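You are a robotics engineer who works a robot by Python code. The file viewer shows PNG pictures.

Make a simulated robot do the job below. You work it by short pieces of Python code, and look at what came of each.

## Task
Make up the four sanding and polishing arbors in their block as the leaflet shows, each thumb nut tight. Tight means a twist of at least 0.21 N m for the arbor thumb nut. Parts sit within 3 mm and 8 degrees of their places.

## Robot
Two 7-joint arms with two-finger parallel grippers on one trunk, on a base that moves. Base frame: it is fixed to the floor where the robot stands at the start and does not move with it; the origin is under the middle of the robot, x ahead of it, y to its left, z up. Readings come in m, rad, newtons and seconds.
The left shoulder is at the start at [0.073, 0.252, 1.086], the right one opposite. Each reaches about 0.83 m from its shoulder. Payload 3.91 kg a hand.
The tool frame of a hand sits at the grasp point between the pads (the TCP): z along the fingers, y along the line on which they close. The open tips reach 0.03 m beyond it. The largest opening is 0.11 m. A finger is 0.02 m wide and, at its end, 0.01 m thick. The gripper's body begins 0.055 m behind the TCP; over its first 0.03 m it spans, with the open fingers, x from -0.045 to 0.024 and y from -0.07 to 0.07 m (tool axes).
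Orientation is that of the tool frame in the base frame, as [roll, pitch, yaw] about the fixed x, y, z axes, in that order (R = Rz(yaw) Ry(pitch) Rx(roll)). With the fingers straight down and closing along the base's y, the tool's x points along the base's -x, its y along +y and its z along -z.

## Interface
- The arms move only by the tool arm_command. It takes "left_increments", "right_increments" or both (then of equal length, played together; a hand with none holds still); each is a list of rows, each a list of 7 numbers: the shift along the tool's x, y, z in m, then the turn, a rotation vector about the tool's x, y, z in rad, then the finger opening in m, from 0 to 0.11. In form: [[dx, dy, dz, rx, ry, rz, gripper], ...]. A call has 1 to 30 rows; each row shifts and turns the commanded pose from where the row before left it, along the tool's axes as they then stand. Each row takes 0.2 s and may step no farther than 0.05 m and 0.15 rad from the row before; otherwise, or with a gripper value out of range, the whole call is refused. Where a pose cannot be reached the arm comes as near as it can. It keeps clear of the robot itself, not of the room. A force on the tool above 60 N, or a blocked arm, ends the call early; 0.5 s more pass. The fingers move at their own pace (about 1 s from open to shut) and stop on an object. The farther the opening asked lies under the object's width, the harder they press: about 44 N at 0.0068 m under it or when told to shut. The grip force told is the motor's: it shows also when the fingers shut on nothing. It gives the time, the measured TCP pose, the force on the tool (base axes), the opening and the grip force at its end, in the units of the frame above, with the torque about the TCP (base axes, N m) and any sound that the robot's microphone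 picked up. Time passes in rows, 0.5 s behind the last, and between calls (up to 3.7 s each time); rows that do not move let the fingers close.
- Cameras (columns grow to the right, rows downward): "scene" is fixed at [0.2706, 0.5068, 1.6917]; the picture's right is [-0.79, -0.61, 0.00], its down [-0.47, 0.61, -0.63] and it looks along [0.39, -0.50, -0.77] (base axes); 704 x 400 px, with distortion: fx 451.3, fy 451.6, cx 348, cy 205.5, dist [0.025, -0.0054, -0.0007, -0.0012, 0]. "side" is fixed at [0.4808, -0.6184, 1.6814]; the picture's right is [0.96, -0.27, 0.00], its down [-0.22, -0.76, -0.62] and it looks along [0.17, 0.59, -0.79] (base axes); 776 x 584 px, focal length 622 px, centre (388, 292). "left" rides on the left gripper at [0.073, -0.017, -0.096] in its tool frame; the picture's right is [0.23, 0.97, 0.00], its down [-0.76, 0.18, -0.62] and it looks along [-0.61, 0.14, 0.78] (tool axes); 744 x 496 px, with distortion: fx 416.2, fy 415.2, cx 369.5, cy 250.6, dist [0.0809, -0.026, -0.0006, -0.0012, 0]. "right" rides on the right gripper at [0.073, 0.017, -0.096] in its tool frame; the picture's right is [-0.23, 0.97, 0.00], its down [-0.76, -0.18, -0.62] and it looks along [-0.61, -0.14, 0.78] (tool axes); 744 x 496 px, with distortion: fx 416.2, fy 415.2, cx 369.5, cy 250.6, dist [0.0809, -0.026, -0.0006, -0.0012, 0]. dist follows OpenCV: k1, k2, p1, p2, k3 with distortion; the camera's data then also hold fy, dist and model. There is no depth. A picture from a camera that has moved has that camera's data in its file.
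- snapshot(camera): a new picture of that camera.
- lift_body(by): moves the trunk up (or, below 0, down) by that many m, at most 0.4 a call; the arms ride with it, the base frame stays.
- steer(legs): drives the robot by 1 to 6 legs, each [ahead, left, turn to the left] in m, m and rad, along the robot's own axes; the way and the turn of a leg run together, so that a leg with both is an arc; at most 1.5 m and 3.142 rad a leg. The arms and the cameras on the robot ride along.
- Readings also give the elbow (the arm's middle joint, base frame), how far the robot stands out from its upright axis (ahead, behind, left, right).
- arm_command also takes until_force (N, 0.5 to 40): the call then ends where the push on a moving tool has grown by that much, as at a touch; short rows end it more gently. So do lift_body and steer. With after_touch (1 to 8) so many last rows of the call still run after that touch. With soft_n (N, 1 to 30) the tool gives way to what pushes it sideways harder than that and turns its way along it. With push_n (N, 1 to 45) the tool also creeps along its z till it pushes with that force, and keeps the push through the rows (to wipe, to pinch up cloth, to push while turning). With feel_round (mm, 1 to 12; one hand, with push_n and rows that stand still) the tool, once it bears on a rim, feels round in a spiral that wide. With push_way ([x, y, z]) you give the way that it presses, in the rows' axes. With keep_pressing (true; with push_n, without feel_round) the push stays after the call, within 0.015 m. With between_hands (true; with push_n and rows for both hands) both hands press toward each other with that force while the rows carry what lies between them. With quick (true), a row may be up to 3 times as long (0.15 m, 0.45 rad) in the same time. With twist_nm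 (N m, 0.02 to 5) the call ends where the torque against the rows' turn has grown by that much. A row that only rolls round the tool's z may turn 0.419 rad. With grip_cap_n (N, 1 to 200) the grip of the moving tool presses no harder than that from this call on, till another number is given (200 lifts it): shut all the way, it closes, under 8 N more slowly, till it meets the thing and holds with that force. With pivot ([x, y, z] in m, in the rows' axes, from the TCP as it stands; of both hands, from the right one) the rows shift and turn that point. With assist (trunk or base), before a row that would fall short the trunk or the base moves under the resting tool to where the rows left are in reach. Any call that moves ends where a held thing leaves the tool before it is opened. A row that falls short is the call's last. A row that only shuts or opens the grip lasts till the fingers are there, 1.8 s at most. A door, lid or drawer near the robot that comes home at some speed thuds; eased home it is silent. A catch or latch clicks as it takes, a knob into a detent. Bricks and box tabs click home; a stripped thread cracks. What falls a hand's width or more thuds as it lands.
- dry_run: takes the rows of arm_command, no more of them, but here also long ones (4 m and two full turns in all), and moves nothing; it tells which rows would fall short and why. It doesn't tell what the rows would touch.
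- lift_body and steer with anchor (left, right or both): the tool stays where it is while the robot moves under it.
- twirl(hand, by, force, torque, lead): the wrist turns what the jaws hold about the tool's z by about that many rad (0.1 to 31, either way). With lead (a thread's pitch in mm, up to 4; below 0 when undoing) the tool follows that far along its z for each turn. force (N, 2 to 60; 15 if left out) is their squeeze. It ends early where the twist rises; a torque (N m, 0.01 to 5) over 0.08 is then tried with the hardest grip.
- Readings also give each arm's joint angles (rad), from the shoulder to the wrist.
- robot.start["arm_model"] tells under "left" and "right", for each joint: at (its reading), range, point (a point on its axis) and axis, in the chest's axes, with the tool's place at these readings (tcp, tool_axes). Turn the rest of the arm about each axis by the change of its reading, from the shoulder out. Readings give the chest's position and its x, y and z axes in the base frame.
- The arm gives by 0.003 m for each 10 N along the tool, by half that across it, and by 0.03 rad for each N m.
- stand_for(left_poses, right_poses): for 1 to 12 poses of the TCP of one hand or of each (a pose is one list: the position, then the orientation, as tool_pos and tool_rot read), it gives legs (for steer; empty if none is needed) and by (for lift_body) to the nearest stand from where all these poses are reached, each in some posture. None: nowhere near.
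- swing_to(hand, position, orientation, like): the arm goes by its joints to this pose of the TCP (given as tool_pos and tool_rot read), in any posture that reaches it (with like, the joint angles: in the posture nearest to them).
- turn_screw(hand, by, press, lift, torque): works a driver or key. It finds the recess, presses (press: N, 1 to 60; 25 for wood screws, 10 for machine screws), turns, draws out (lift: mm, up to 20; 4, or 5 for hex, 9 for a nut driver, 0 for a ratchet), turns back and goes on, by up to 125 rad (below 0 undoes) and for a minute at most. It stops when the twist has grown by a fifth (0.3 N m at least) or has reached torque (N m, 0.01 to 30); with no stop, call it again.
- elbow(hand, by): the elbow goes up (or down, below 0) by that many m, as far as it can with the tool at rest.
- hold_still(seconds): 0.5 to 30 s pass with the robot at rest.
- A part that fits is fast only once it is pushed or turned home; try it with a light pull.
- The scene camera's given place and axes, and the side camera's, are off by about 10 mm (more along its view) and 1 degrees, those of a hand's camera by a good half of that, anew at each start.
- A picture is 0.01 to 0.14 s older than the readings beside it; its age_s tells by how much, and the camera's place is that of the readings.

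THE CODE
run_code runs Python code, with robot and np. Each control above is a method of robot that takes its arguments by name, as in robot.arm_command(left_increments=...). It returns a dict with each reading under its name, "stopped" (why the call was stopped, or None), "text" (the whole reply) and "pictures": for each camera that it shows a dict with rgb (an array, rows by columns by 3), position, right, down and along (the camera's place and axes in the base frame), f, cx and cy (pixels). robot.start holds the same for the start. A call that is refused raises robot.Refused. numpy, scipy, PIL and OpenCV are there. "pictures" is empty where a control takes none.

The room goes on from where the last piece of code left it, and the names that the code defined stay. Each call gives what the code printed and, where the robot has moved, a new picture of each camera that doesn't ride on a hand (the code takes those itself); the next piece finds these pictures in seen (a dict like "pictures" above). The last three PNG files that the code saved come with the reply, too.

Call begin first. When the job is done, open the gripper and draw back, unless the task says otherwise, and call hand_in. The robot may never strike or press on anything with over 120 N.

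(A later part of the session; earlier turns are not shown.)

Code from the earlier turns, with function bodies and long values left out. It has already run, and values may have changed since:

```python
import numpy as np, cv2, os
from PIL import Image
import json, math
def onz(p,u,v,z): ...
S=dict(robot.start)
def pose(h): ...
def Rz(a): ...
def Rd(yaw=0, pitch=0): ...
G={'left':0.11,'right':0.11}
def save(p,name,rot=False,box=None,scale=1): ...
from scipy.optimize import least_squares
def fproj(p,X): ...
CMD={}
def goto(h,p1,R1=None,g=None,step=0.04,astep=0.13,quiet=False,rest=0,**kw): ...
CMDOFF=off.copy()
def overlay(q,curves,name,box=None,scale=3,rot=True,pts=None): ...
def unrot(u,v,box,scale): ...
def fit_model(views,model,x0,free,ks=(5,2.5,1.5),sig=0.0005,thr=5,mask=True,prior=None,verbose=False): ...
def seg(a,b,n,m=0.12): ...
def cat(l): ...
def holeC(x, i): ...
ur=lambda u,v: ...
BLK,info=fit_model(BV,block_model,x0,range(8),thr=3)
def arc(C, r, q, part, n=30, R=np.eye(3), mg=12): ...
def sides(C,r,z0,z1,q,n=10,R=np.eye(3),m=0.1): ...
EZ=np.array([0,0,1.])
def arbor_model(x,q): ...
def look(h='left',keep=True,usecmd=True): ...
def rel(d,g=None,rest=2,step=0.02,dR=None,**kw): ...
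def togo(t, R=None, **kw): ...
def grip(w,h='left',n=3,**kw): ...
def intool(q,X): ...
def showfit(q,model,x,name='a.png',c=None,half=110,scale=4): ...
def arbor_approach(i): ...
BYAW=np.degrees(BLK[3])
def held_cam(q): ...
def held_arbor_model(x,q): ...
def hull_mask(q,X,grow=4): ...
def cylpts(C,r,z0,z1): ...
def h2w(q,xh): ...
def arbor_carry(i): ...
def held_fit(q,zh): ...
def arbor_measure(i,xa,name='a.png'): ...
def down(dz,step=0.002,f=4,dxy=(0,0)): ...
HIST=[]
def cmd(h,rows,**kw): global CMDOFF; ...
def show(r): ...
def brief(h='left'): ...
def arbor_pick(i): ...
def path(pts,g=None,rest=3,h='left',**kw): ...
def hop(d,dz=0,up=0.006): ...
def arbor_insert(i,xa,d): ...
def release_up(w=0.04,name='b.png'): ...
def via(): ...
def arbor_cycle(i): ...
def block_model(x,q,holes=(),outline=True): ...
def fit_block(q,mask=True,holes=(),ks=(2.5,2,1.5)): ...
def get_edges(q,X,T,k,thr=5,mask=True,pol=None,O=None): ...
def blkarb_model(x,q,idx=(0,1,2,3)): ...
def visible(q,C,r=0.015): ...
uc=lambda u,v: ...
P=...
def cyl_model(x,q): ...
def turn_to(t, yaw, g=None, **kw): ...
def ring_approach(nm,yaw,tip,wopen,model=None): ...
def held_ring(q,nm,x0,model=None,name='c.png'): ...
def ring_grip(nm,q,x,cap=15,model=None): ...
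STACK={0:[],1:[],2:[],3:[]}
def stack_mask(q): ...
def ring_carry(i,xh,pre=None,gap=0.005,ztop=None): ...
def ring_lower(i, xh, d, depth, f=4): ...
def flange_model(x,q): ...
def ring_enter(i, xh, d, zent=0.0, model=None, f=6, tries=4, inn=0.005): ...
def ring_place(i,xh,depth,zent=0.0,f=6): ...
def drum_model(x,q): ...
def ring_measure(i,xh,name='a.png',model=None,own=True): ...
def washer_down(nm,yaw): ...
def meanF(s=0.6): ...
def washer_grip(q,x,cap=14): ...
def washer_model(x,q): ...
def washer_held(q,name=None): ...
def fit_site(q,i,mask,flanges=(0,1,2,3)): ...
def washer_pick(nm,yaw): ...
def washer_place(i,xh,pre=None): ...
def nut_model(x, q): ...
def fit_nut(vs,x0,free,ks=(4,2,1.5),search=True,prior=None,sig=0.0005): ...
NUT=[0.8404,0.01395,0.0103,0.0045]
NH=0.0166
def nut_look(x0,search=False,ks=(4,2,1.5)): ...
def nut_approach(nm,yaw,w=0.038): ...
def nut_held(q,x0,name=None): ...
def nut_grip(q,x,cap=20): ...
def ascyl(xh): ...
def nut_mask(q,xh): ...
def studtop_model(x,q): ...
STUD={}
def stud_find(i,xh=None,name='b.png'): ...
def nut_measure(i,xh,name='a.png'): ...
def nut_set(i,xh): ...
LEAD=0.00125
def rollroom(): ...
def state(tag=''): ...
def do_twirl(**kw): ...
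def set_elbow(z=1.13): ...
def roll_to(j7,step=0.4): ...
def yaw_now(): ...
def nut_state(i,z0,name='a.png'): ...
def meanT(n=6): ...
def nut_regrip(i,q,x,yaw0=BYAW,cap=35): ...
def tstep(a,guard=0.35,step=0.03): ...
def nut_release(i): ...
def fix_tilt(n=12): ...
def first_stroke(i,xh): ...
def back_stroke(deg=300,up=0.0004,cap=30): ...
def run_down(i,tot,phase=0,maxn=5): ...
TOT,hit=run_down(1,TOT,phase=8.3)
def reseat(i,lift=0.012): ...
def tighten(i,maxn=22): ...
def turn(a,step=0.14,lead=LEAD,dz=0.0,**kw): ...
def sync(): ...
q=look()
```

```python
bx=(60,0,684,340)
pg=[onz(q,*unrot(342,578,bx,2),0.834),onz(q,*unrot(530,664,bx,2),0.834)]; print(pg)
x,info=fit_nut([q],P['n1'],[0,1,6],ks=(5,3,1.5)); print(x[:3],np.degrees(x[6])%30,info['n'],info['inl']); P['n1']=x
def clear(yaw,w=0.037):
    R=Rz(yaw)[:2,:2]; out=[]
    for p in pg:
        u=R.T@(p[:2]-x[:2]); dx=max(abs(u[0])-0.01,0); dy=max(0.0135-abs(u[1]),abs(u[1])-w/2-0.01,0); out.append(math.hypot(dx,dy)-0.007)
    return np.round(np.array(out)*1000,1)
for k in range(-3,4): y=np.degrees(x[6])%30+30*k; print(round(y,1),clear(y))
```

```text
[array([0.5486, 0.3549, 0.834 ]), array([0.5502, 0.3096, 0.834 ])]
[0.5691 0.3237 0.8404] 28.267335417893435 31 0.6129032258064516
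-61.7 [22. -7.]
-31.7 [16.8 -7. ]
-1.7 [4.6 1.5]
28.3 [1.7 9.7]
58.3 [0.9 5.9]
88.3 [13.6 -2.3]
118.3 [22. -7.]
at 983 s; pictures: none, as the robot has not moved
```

```python
for y in (5,10,15,20): print(y,clear(y,0.035))
turn_to([0.5691,0.3237,0.94],13,g=0.035); togo([0.5691,0.3237,0.885],rest=3)
q,x,d=nut_look(P['n1'],True)
boxes=[fproj(q,np.array([[x[0],x[1],0]])+ (Rz(13)@np.array([[0.01,s*0.0135,0.828],[0.01,s*0.0275,0.828],[-0.01,s*0.0275,0.828],[-0.01,s*0.0135,0.828],[0.01,s*0.0135,0.828]]).T).T) for s in(1,-1)]
overlay(q,boxes,'a.png',box=(200,0,540,280),scale=3.5,pts=fproj(q,nut_model(x,q)[0]))
```

```text
5 [2.4 3.2]
10 [1.3 4.5]
15 [1.1 5.9]
20 [1.8 7.3]
l pos [0.5699 0.3229 0.8843] rot [ 0.2  0.1 13. ] F [0.5, 0.5, 0.1] T [0.01, -0.01, 0.0] w 0.0353 gf 0.1 stop 
nut [569.4525 324.2768 838.2315] phase 7.5 rel [ -0.0363   1.1216 -46.1732] 33 0.91
at 985 s; pictures: scene, side, a.png
```

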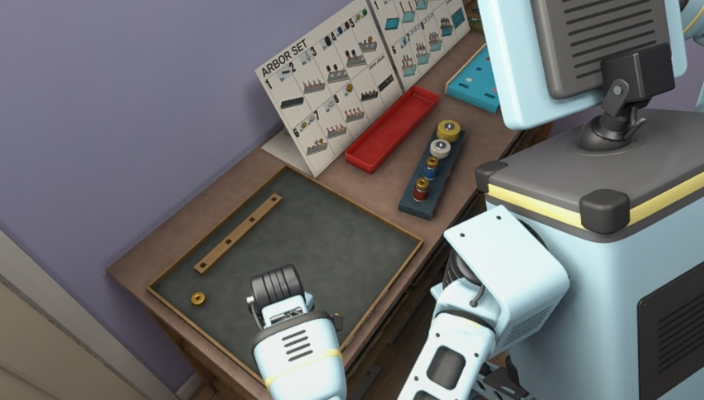

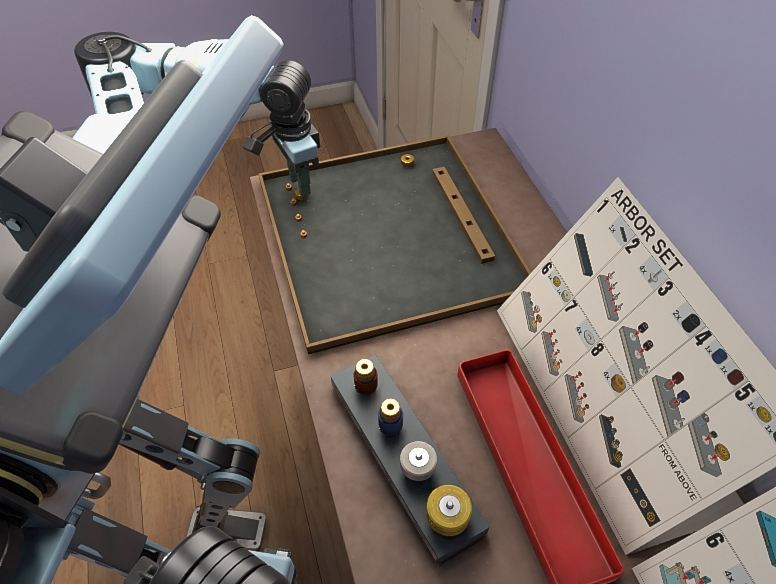

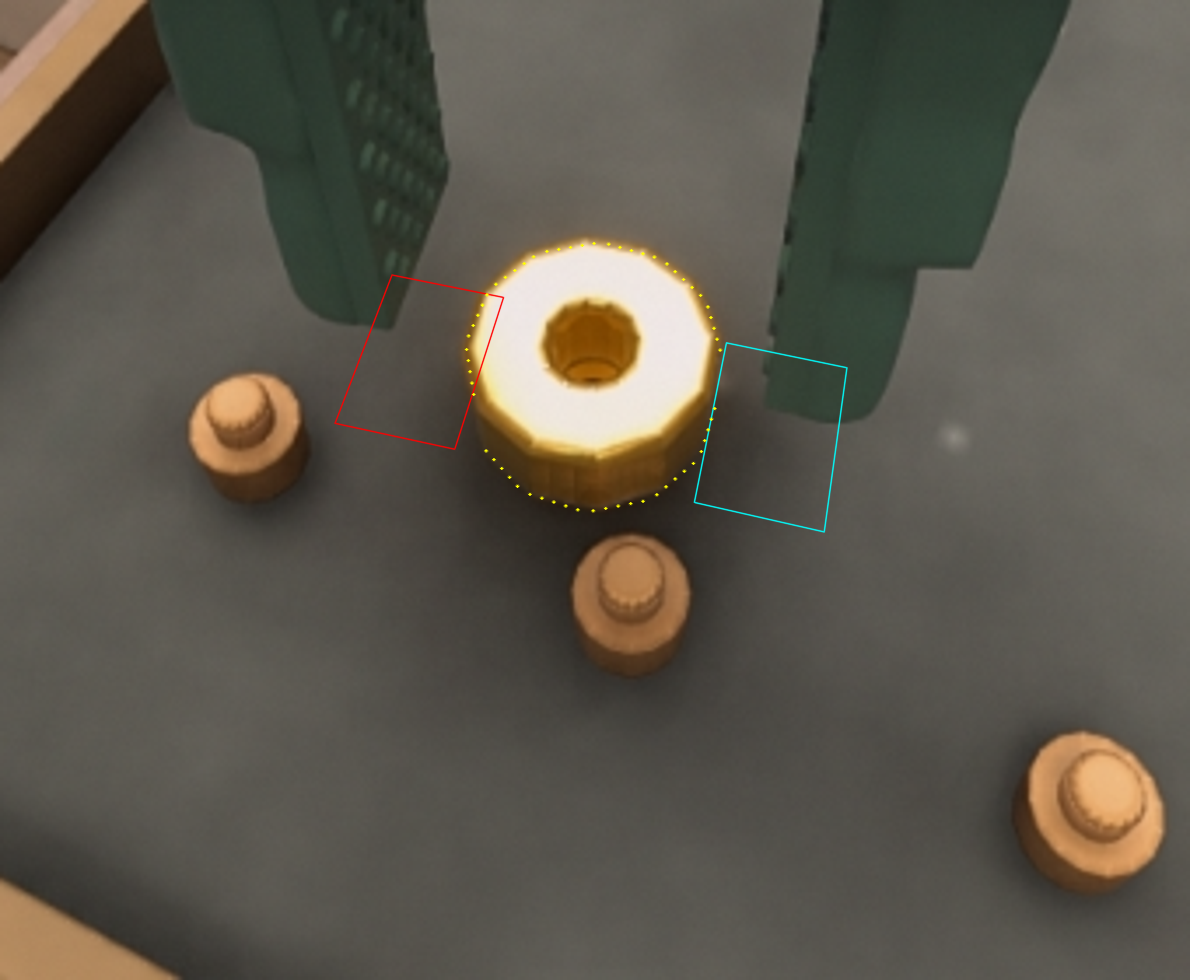

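```python
state()
```

```text
 z 0.8844 cmdz 0.8849 yaw 13.0 F [0.4, 0.1, -0.1] T [0.02, 0.0, 0.0] j7 0.749 w 0.0353
at 986 s; pictures: scene, side
```

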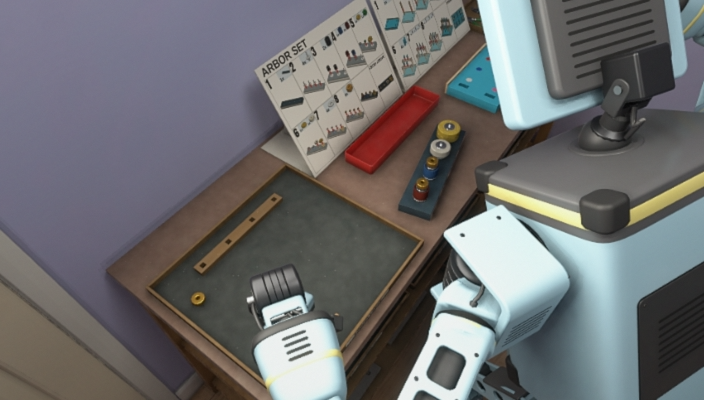

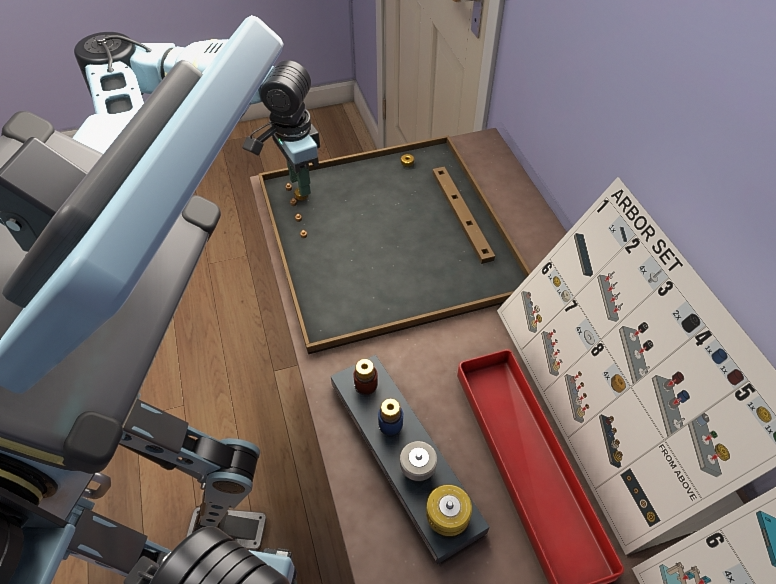

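```python
print(x, P['n1'], NUT)
q,x,d=nut_look(x)
save(q,'a.png',rot=True,box=(160,0,584,320),scale=2.5)
showfit(q,nut_model,x,'c.png',half=110,scale=3.5)
print(STACK, STUD)
```

```text
[0.5695 0.3243 0.8382 0.014  0.0103 0.0045 0.6548] [0.5691 0.3237 0.8404 0.014  0.0103 0.0045 1.017 ] [0.8404, 0.01395, 0.0103, 0.0045]
nut [570.4807 325.0276 836.0014] phase 13.3 rel [  1.0114   1.8726 -48.4321] 48 0.88
{0: [(0.015, 0, 0.03), (0.018, 0, 0.03), (0.014, 0.03, 0.051)], 1: [(0.015, 0, 0.03), (0.018, 0, 0.03), (0.014, 0.03, 0.051)], 2: [(0.012, 0, 0.01), (0.025, 0.01, 0.03)], 3: [(0.029, 0, 0.015), (0.029, 0.015, 0.03)]} {0: array([-0.0003, -0.0002,  0.    ]), 1: array([-0.0003,  0.0004,  0.    ])}
at 986 s; pictures: a.png, c.png
```

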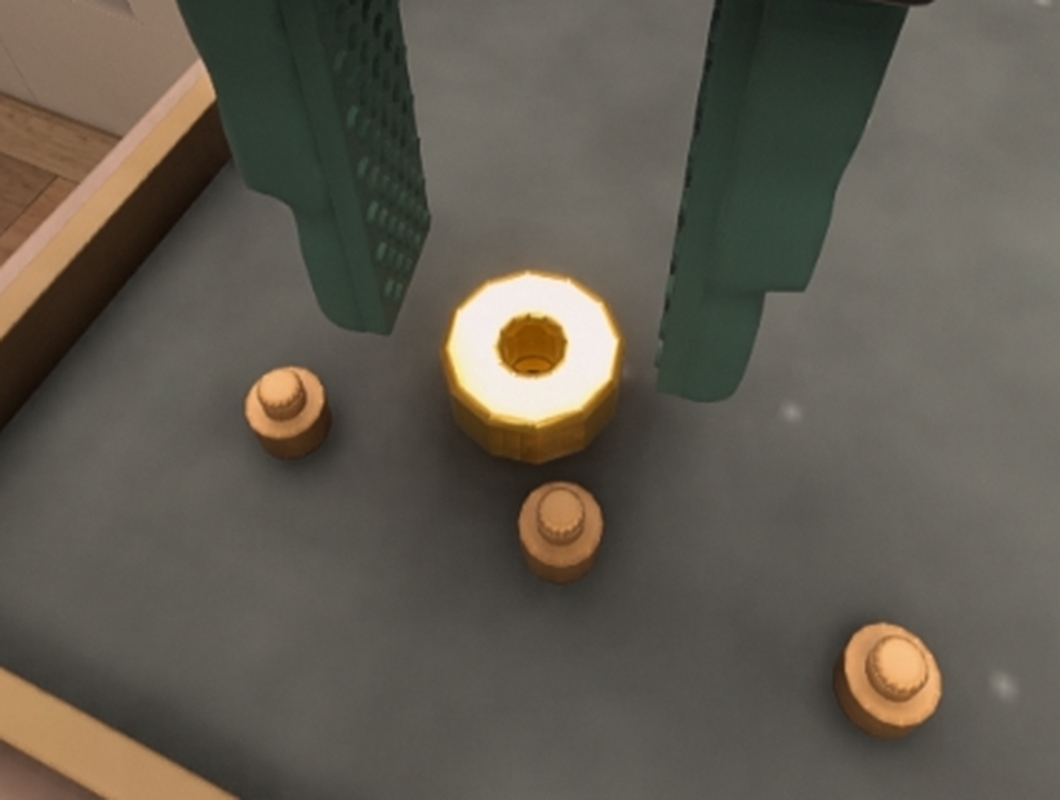

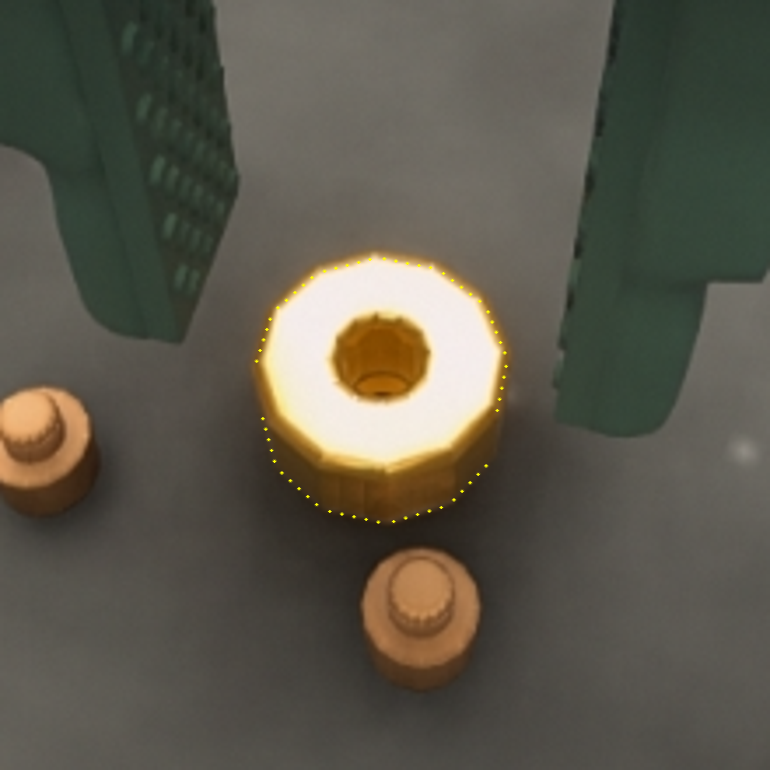

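```python
x0=P['n1'].copy(); x0[6]=np.radians(13)
x,info=fit_nut([q],x0,[0,1,6],ks=(4,2,1.5),search=False); d=x[:3]-q['T'][0]; print(x*1000,d*1000,info['n'],info['inl'])
rel([d[0],d[1],0],rest=0)
r=rel([0,0,-0.012],step=0.004,rest=2,until_force=5); brief()
q=look(); x,info=fit_nut([q],x,[0,1,6],ks=(4,2,1.5),search=False); d=x[:3]-q['T'][0]; print(x*1000,d*1000,info['n'],info['inl'])
save(q,'a.png',rot=True,box=(160,0,584,320),scale=2.5)
showfit(q,nut_model,x,'c.png',half=110,scale=3.5)
```

```text
[568.3867 323.8309 840.4     13.95    10.3      4.5    723.5386] [ -1.0826   0.6759 -44.0335] 33 0.6666666666666666
l pos [0.5683 0.3258 0.873 ] rot [ 0.1  0.1 13. ] F [0.6, 0.1, -1.2] T [0.0, 0.02, 0.01] w 0.0353 gf 0.0 stop 
[568.2706 324.158  840.4     13.95    10.3      4.5    929.6404] [ -0.1242  -0.646  -32.7342] 32 0.6875
at 988 s; pictures: scene, side, a.png, c.png
```

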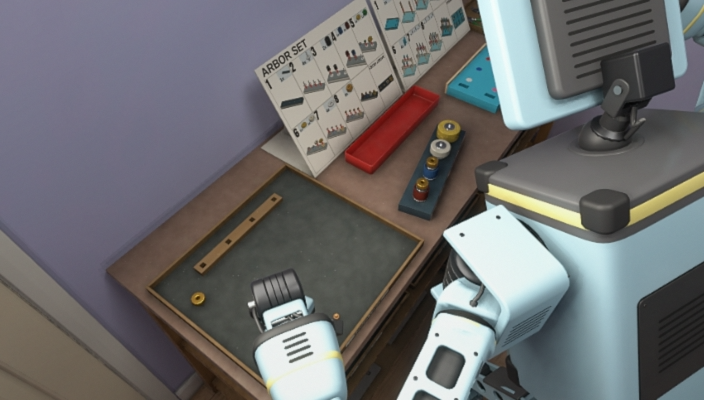

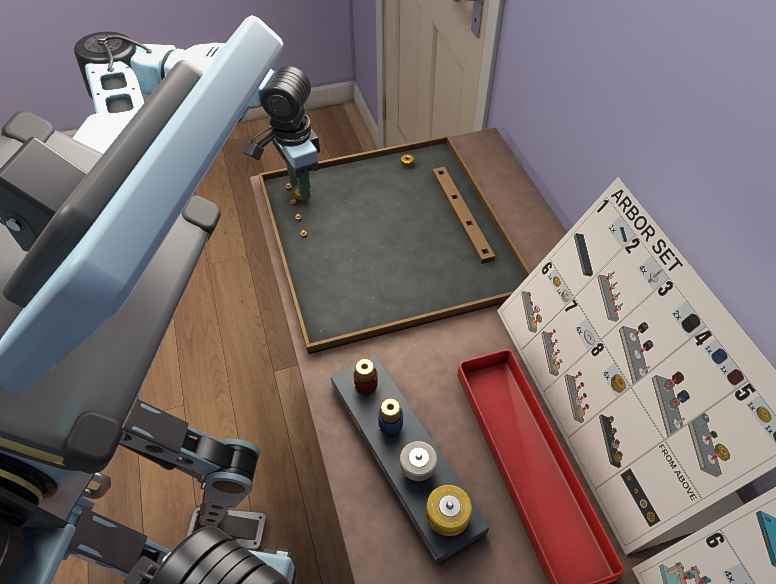

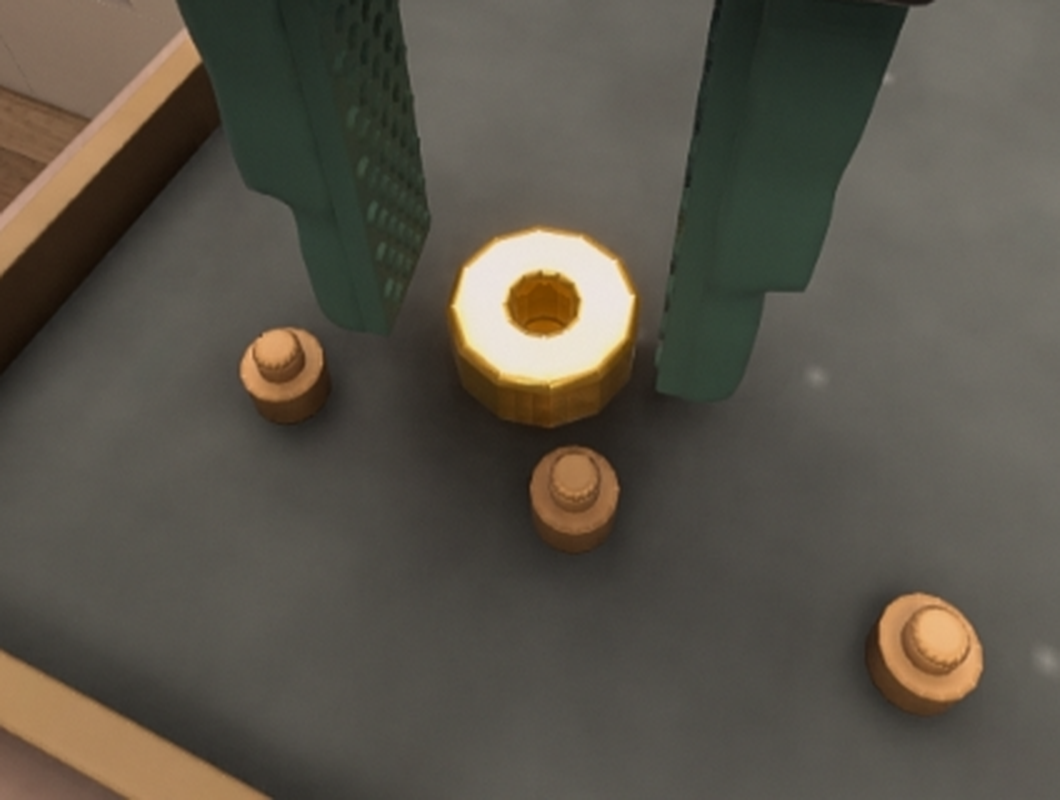

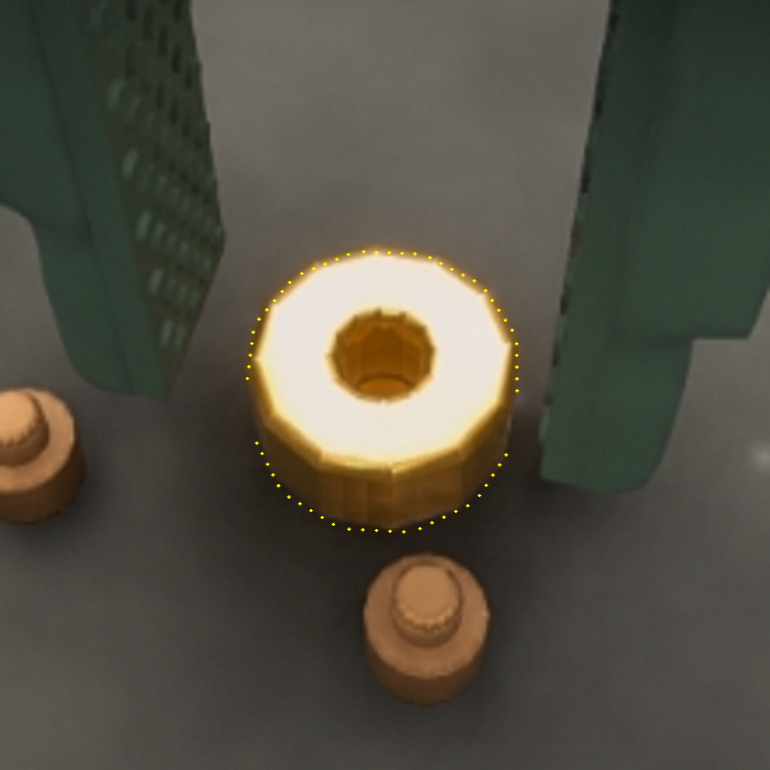

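```python
r=rel([0.0003,-0.0004,0.860-CMD['left'][0][2]],step=0.003,rest=0,until_force=5); brief()
grip(0.035,n=2)
q=look(); x[6]=np.radians(13)
x1,info=fit_nut([q],x,[0,1],ks=(3,2,1.5),search=False); print(x1*1000,intool(q,x1[:3])*1000,info['n'],info['inl'])
x2,info=fit_nut([q],x1,[0,1,2,6],ks=(2,1.5),search=False); print(x2*1000,intool(q,x2[:3])*1000,np.degrees(x2[6]),info['n'],info['inl'])
save(q,'a.png',rot=True,box=(160,0,584,320),scale=2.5)
showfit(q,nut_model,x1,'b.png',half=110,scale=3.5)
showfit(q,nut_model,x2,'c.png',half=110,scale=3.5)
```

```text
l pos [0.5683 0.3231 0.86  ] rot [ 0.2  0.1 13. ] F [0.1, -0.2, 0.1] T [0.04, 0.0, 0.02] w 0.0353 gf 0.0 stop 
[567.931  324.8126 840.4     13.95    10.3      4.5    226.8928] [ 0.3988  1.3737 19.2191] 27 0.7777777777777778
[570.769  325.5342 836.5958  13.95    10.3      4.5    246.9784] [-2.5366  1.4221 23.0175] 14.150821502519937 50 0.76
at 990 s; pictures: scene, side, a.png, b.png, c.png
```

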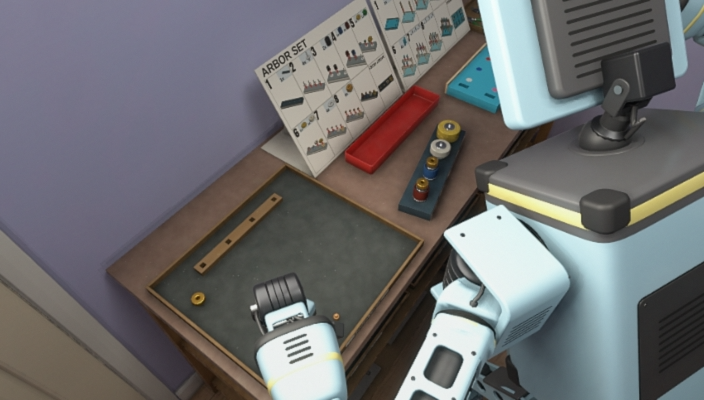

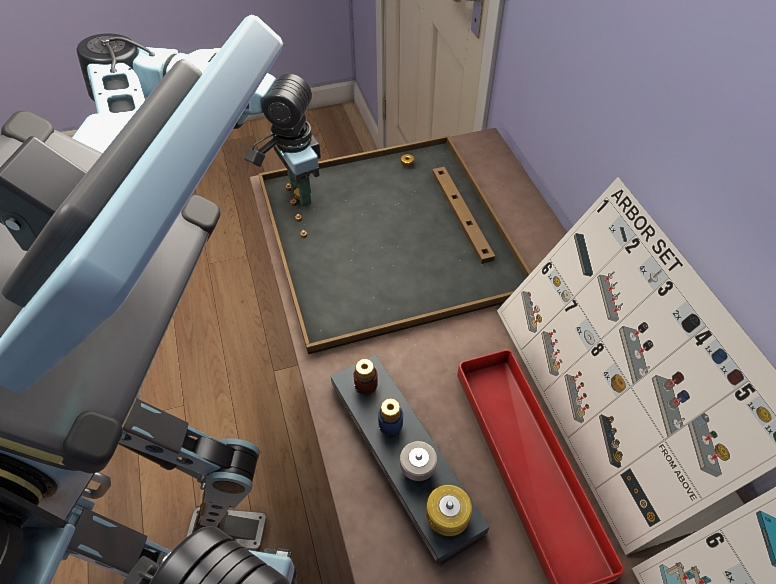

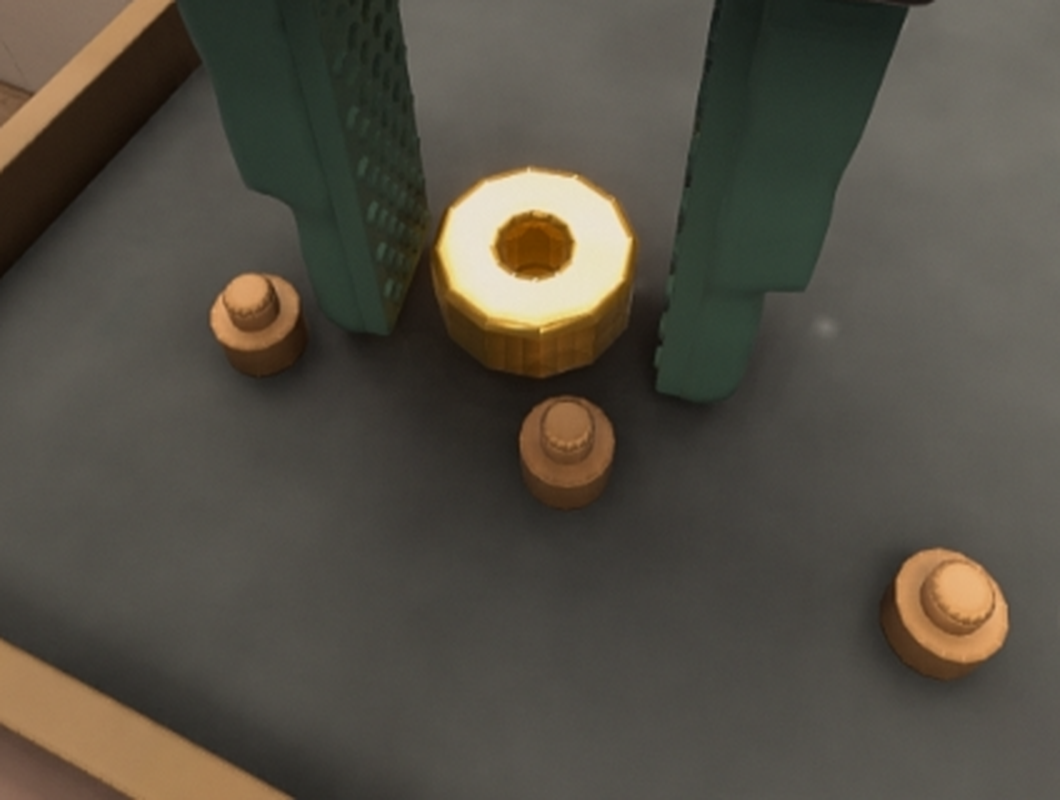

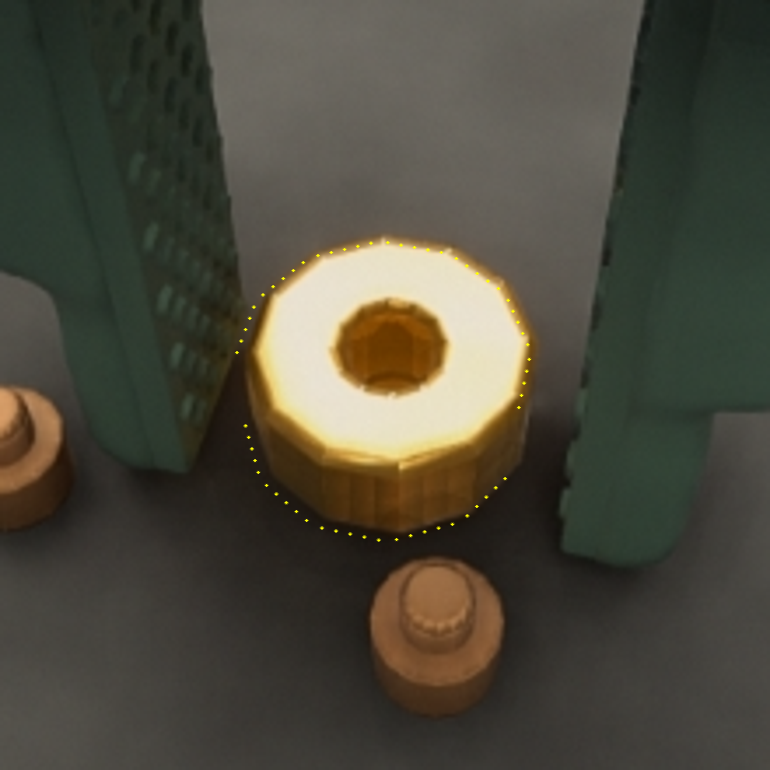

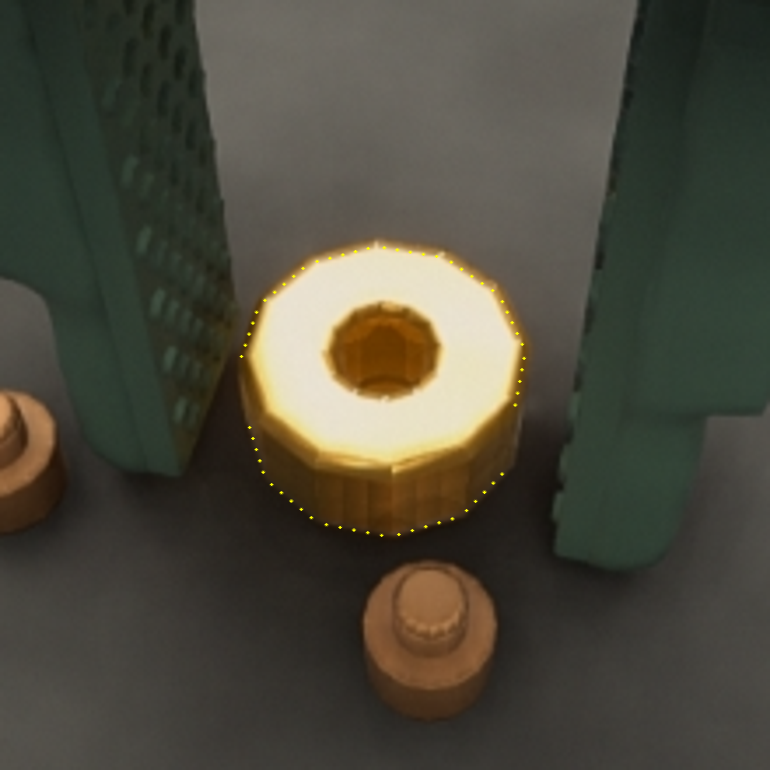

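```python
r=down(0.009,step=0.001,f=3); state('touch'); print(r['stopped'])
q=look(); qt=q; print(q['T'][0])
save(q,'a.png',rot=True,box=(260,40,484,200),scale=5)
print(NH)
```

```text
l pos [0.5682 0.3231 0.857 ] rot [ 0.1  0.1 13. ] F [0.5, 0.2, 1.1] T [0.03, -0.02, 0.0] w 0.0353 gf 0.1 stop stopped in row 7 (left hand): the force on the tool changed by as much as w
touch z 0.857 cmdz 0.857 yaw 13.0 F [0.5, 0.3, 1.1] T [-0.01, -0.02, -0.01] j7 0.752 w 0.0353
stopped in row 7 (left hand): the force on the tool changed by as much as was asked; the commanded pose now lies on the row's line, as far along as the tool got
[0.5683 0.3234 0.8565]
0.0166
at 992 s; pictures: scene, side, a.png
```

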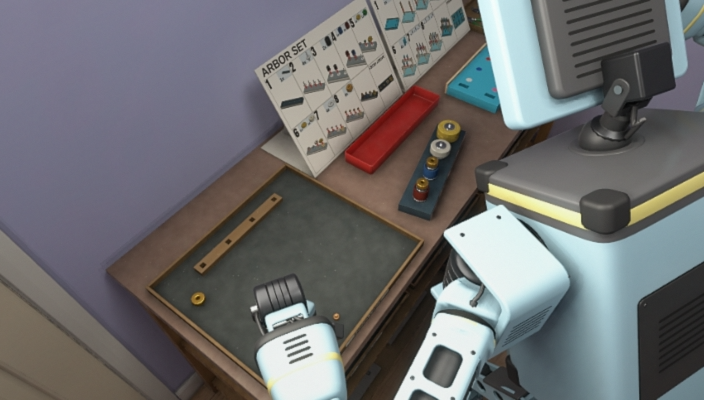

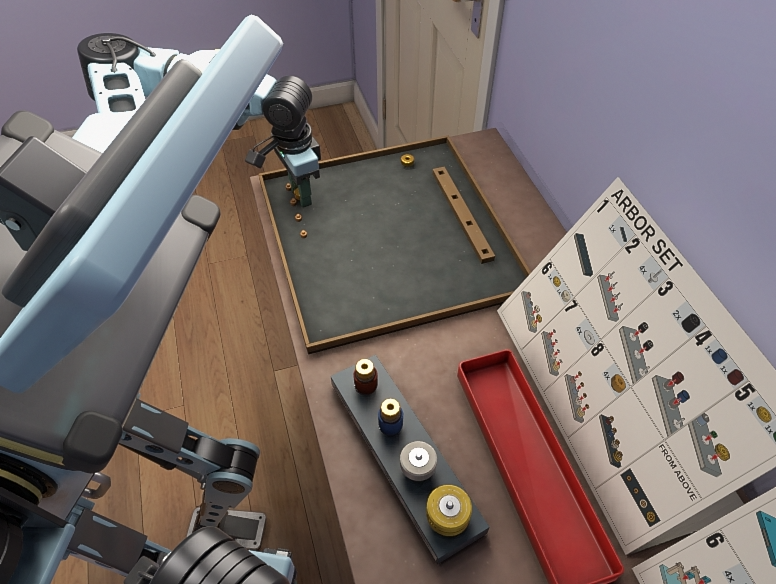

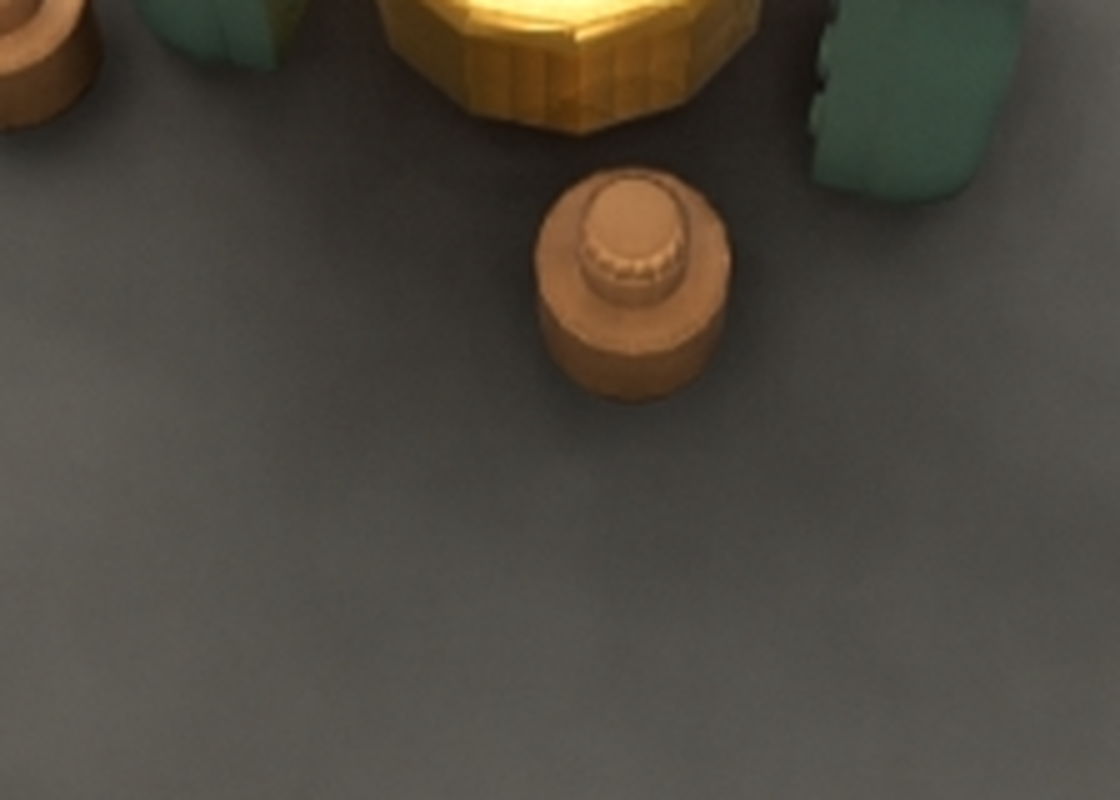

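```python
rel([0,0,0.0035],step=0.002,rest=3); brief()
q=look()
def sil(q,x):
    im=q['rgb'].astype(float); c=fproj(q,np.array([x[:3]-EZ*0.005]))[0]
    m=((im[...,1]-im[...,2]>22)&(im[...,0]-im[...,2]>45)&(im[...,1]>0.5*im[...,0])&(im[...,2]<0.4*im[...,0]))|(im[...,0]>225)
    yy,xx=np.mgrid[:496,:744]; m&=np.hypot(xx-c[0],yy-c[1])<52
    import scipy.ndimage as ndi
    m=ndi.binary_fill_holes(ndi.binary_closing(m,iterations=2)); l,n=ndi.label(m); m=l==l[int(c[1]),int(c[0])]
    return m
def sil_model(q,x):
    C=np.array(x[:3]); Rn,h,rh,ph=x[3:7]
    V=np.array([C+np.array([Rn*math.cos(ph+(k-0.5)*np.pi/6),Rn*math.sin(ph+(k-0.5)*np.pi/6),z]) for k in range(12) for z in (0,-h)])
    hu=cv2.convexHull(fproj(q,V).astype(np.float32)); M=cv2.moments(hu); return np.array([M['m10']/M['m00'],M['m01']/M['m00']]),M['m00'],hu[:,0]
x=x1.copy(); x[6]=np.radians(14); m=sil(q,x); yy,xx=np.nonzero(m); c=np.array([xx.mean(),yy.mean()])
for z in (0.8404,0.8414,0.839):
    s=least_squares(lambda v:sil_model(q,np.r_[v,z,x[3:]])[0]-c,x[:2],diff_step=1e-3)
    xs=np.r_[s.x,z,x[3:]]; print(z,xs[:3]*1000,intool(q,xs[:3])*1000,'area',m.sum(),sil_model(q,xs)[1])
    if z==0.8404: xk=xs
showfit(q,nut_model,xk,'c.png',half=110,scale=3.5)
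Image.fromarray((m[::-1,::-1]*255).astype(np.uint8)).save('b.png')
```

```text
l pos [0.568  0.3241 0.8598] rot [ 0.2  0.1 13. ] F [-0.2, 0.8, -0.9] T [0.01, 0.02, 0.02] w 0.0353 gf 0.0 stop 
0.8404 [569.2571 324.926  840.4   ] [-1.0976  1.0171 19.4464] area 5196 5566.113176498329
0.8414 [568.6664 324.6238 841.4   ] [-0.4518  0.8597 18.4472] area 5196 5661.059687079629
0.839 [570.0842 325.3491 839.    ] [-2.0017  1.2374 20.8453] area 5196 5437.148064961191
at 993 s; pictures: scene, side, c.png, b.png
```

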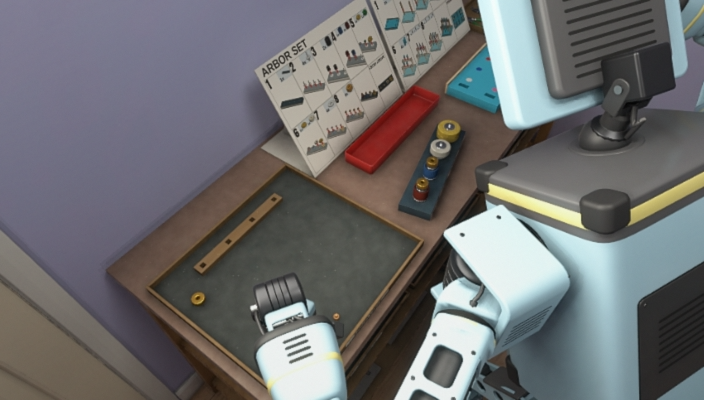

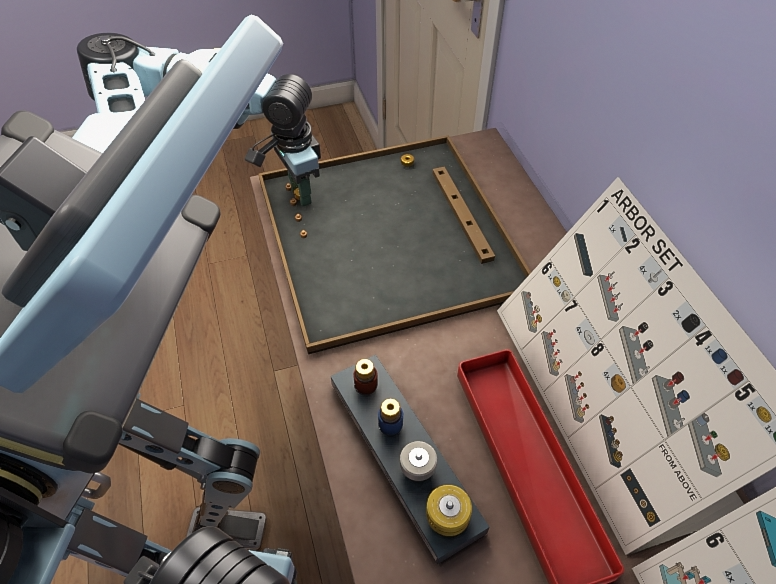

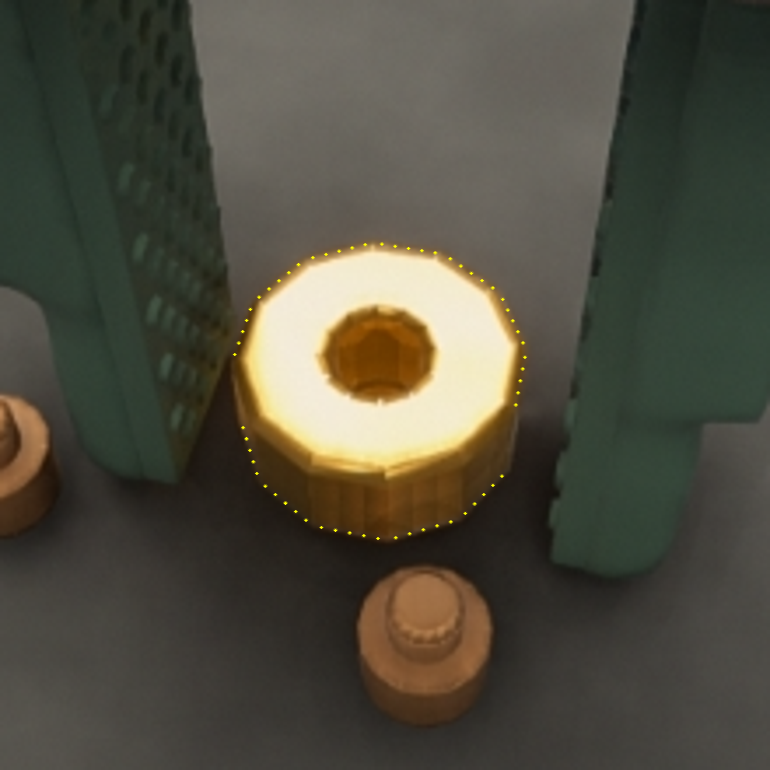

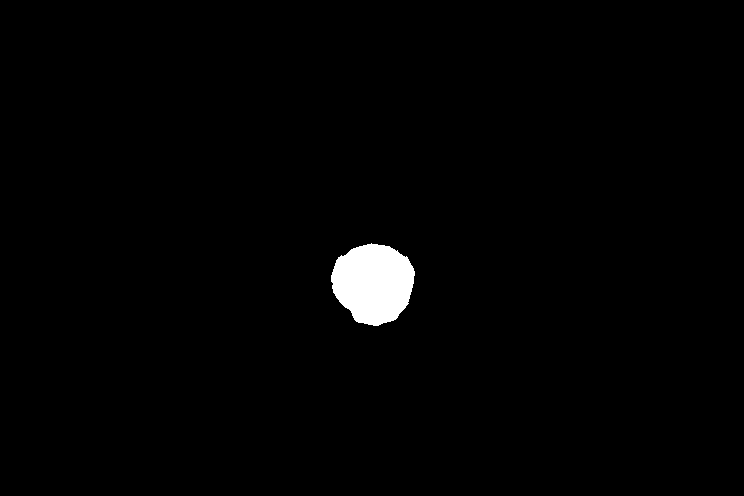

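```python
def sil_fit(q,x,z=0.8407):
    m=sil(q,x); yy,xx=np.nonzero(m); c=np.array([xx.mean(),yy.mean()])
    s=least_squares(lambda v:sil_model(q,np.r_[v,z,x[3:]])[0]-c,x[:2],diff_step=1e-3)
    xs=np.r_[s.x,z,x[3:]]; print(xs[:3]*1000,'in tool',intool(q,xs[:3])*1000,'area',m.sum(),round(sil_model(q,xs)[1])); return xs
x=sil_fit(q,xk); e=intool(q,x[:3]); t,R=q['T']
hop(R@np.array([e[0],e[1]-0.0004,0])*0.7,up=0.004); grip(0.035,n=2)
q=look(); x=sil_fit(q,x); showfit(q,nut_model,x,'c.png',half=110,scale=3.5); brief()
```

```text
[569.0799 324.8354 840.7   ] in tool [-0.9039  0.9699 19.1466] area 5196 5594
[569.3821 324.7379 840.7   ] in tool [-0.1779  0.5693 19.2411] area 5120 5636
l pos [0.5691 0.3237 0.8594] rot [ 0.2  0.1 13. ] F [-0.2, -0.3, -0.8] T [-0.03, -0.02, -0.02] w 0.0353 gf 0.0 stop
at 995 s; pictures: scene, side, c.png
```

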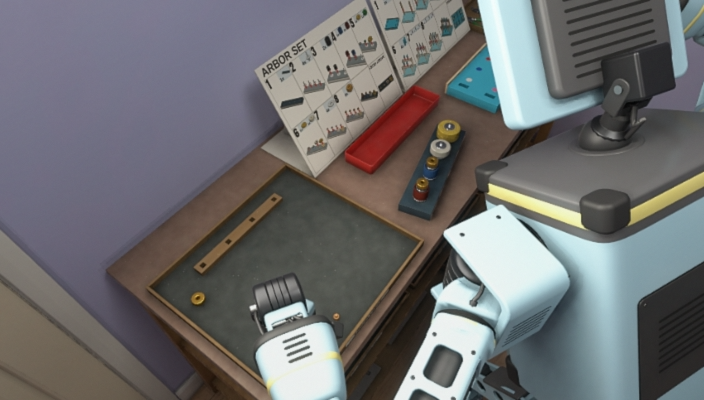

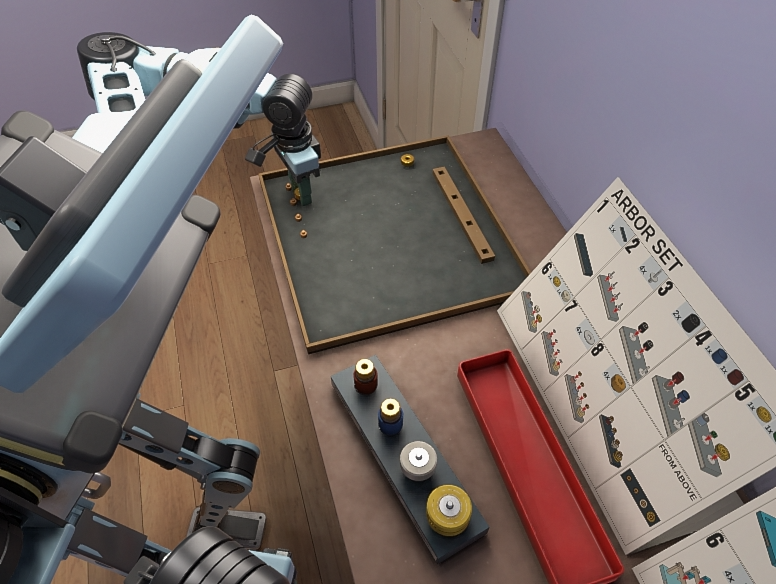

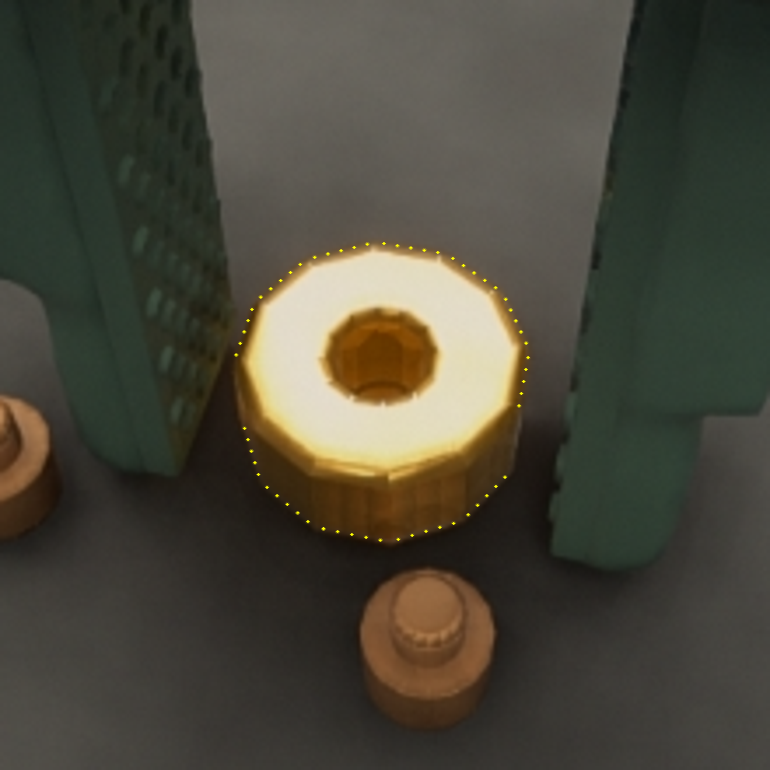

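```python
XN=nut_grip(q,x); print(XN)
fix_tilt(8)
ring_carry(2,ascyl(XN),pre=(0.68,0.20,14),gap=0.036); brief()
q=look(); XN2=nut_held(q,XN,'c.png')
```

```text
l pos [0.569  0.3238 0.8594] rot [ 0.2  0.1 13. ] F [1.4, -0.2, 0.6] T [-0.01, -0.01, -0.02] w 0.0264 gf 16.7 stop 
l pos [0.5694 0.3261 0.8803] rot [ 0.3  0.1 13. ] F [0.4, 0.5, -0.4] T [0.0, 0.03, -0.01] w 0.0264 gf 16.4 stop 
held nut [ -0.5174   0.94   -19.2411] phase 6.6 23 0.7
[-0.0005  0.0009 -0.0192  0.014   0.0103  0.0045  0.1147]
rot err deg [0.2043 0.1575 0.0399]
l pos [ 0.6208 -0.2874  0.962 ] rot [-0.2 -0.  14. ] F [0.2, 0.7, 0.1] T [-0.01, -0.01, -0.01] w 0.0264 gf 16.2 stop 
l pos [ 0.6208 -0.2874  0.962 ] rot [-0.2 -0.  14. ] F [0.2, 0.7, 0.1] T [-0.01, -0.01, -0.01] w 0.0264 gf 16.2 stop 
held nut [  0.1467   0.3738 -19.2411] phase 1.2 37 0.86
at 1007 s; pictures: scene, side, c.png
```

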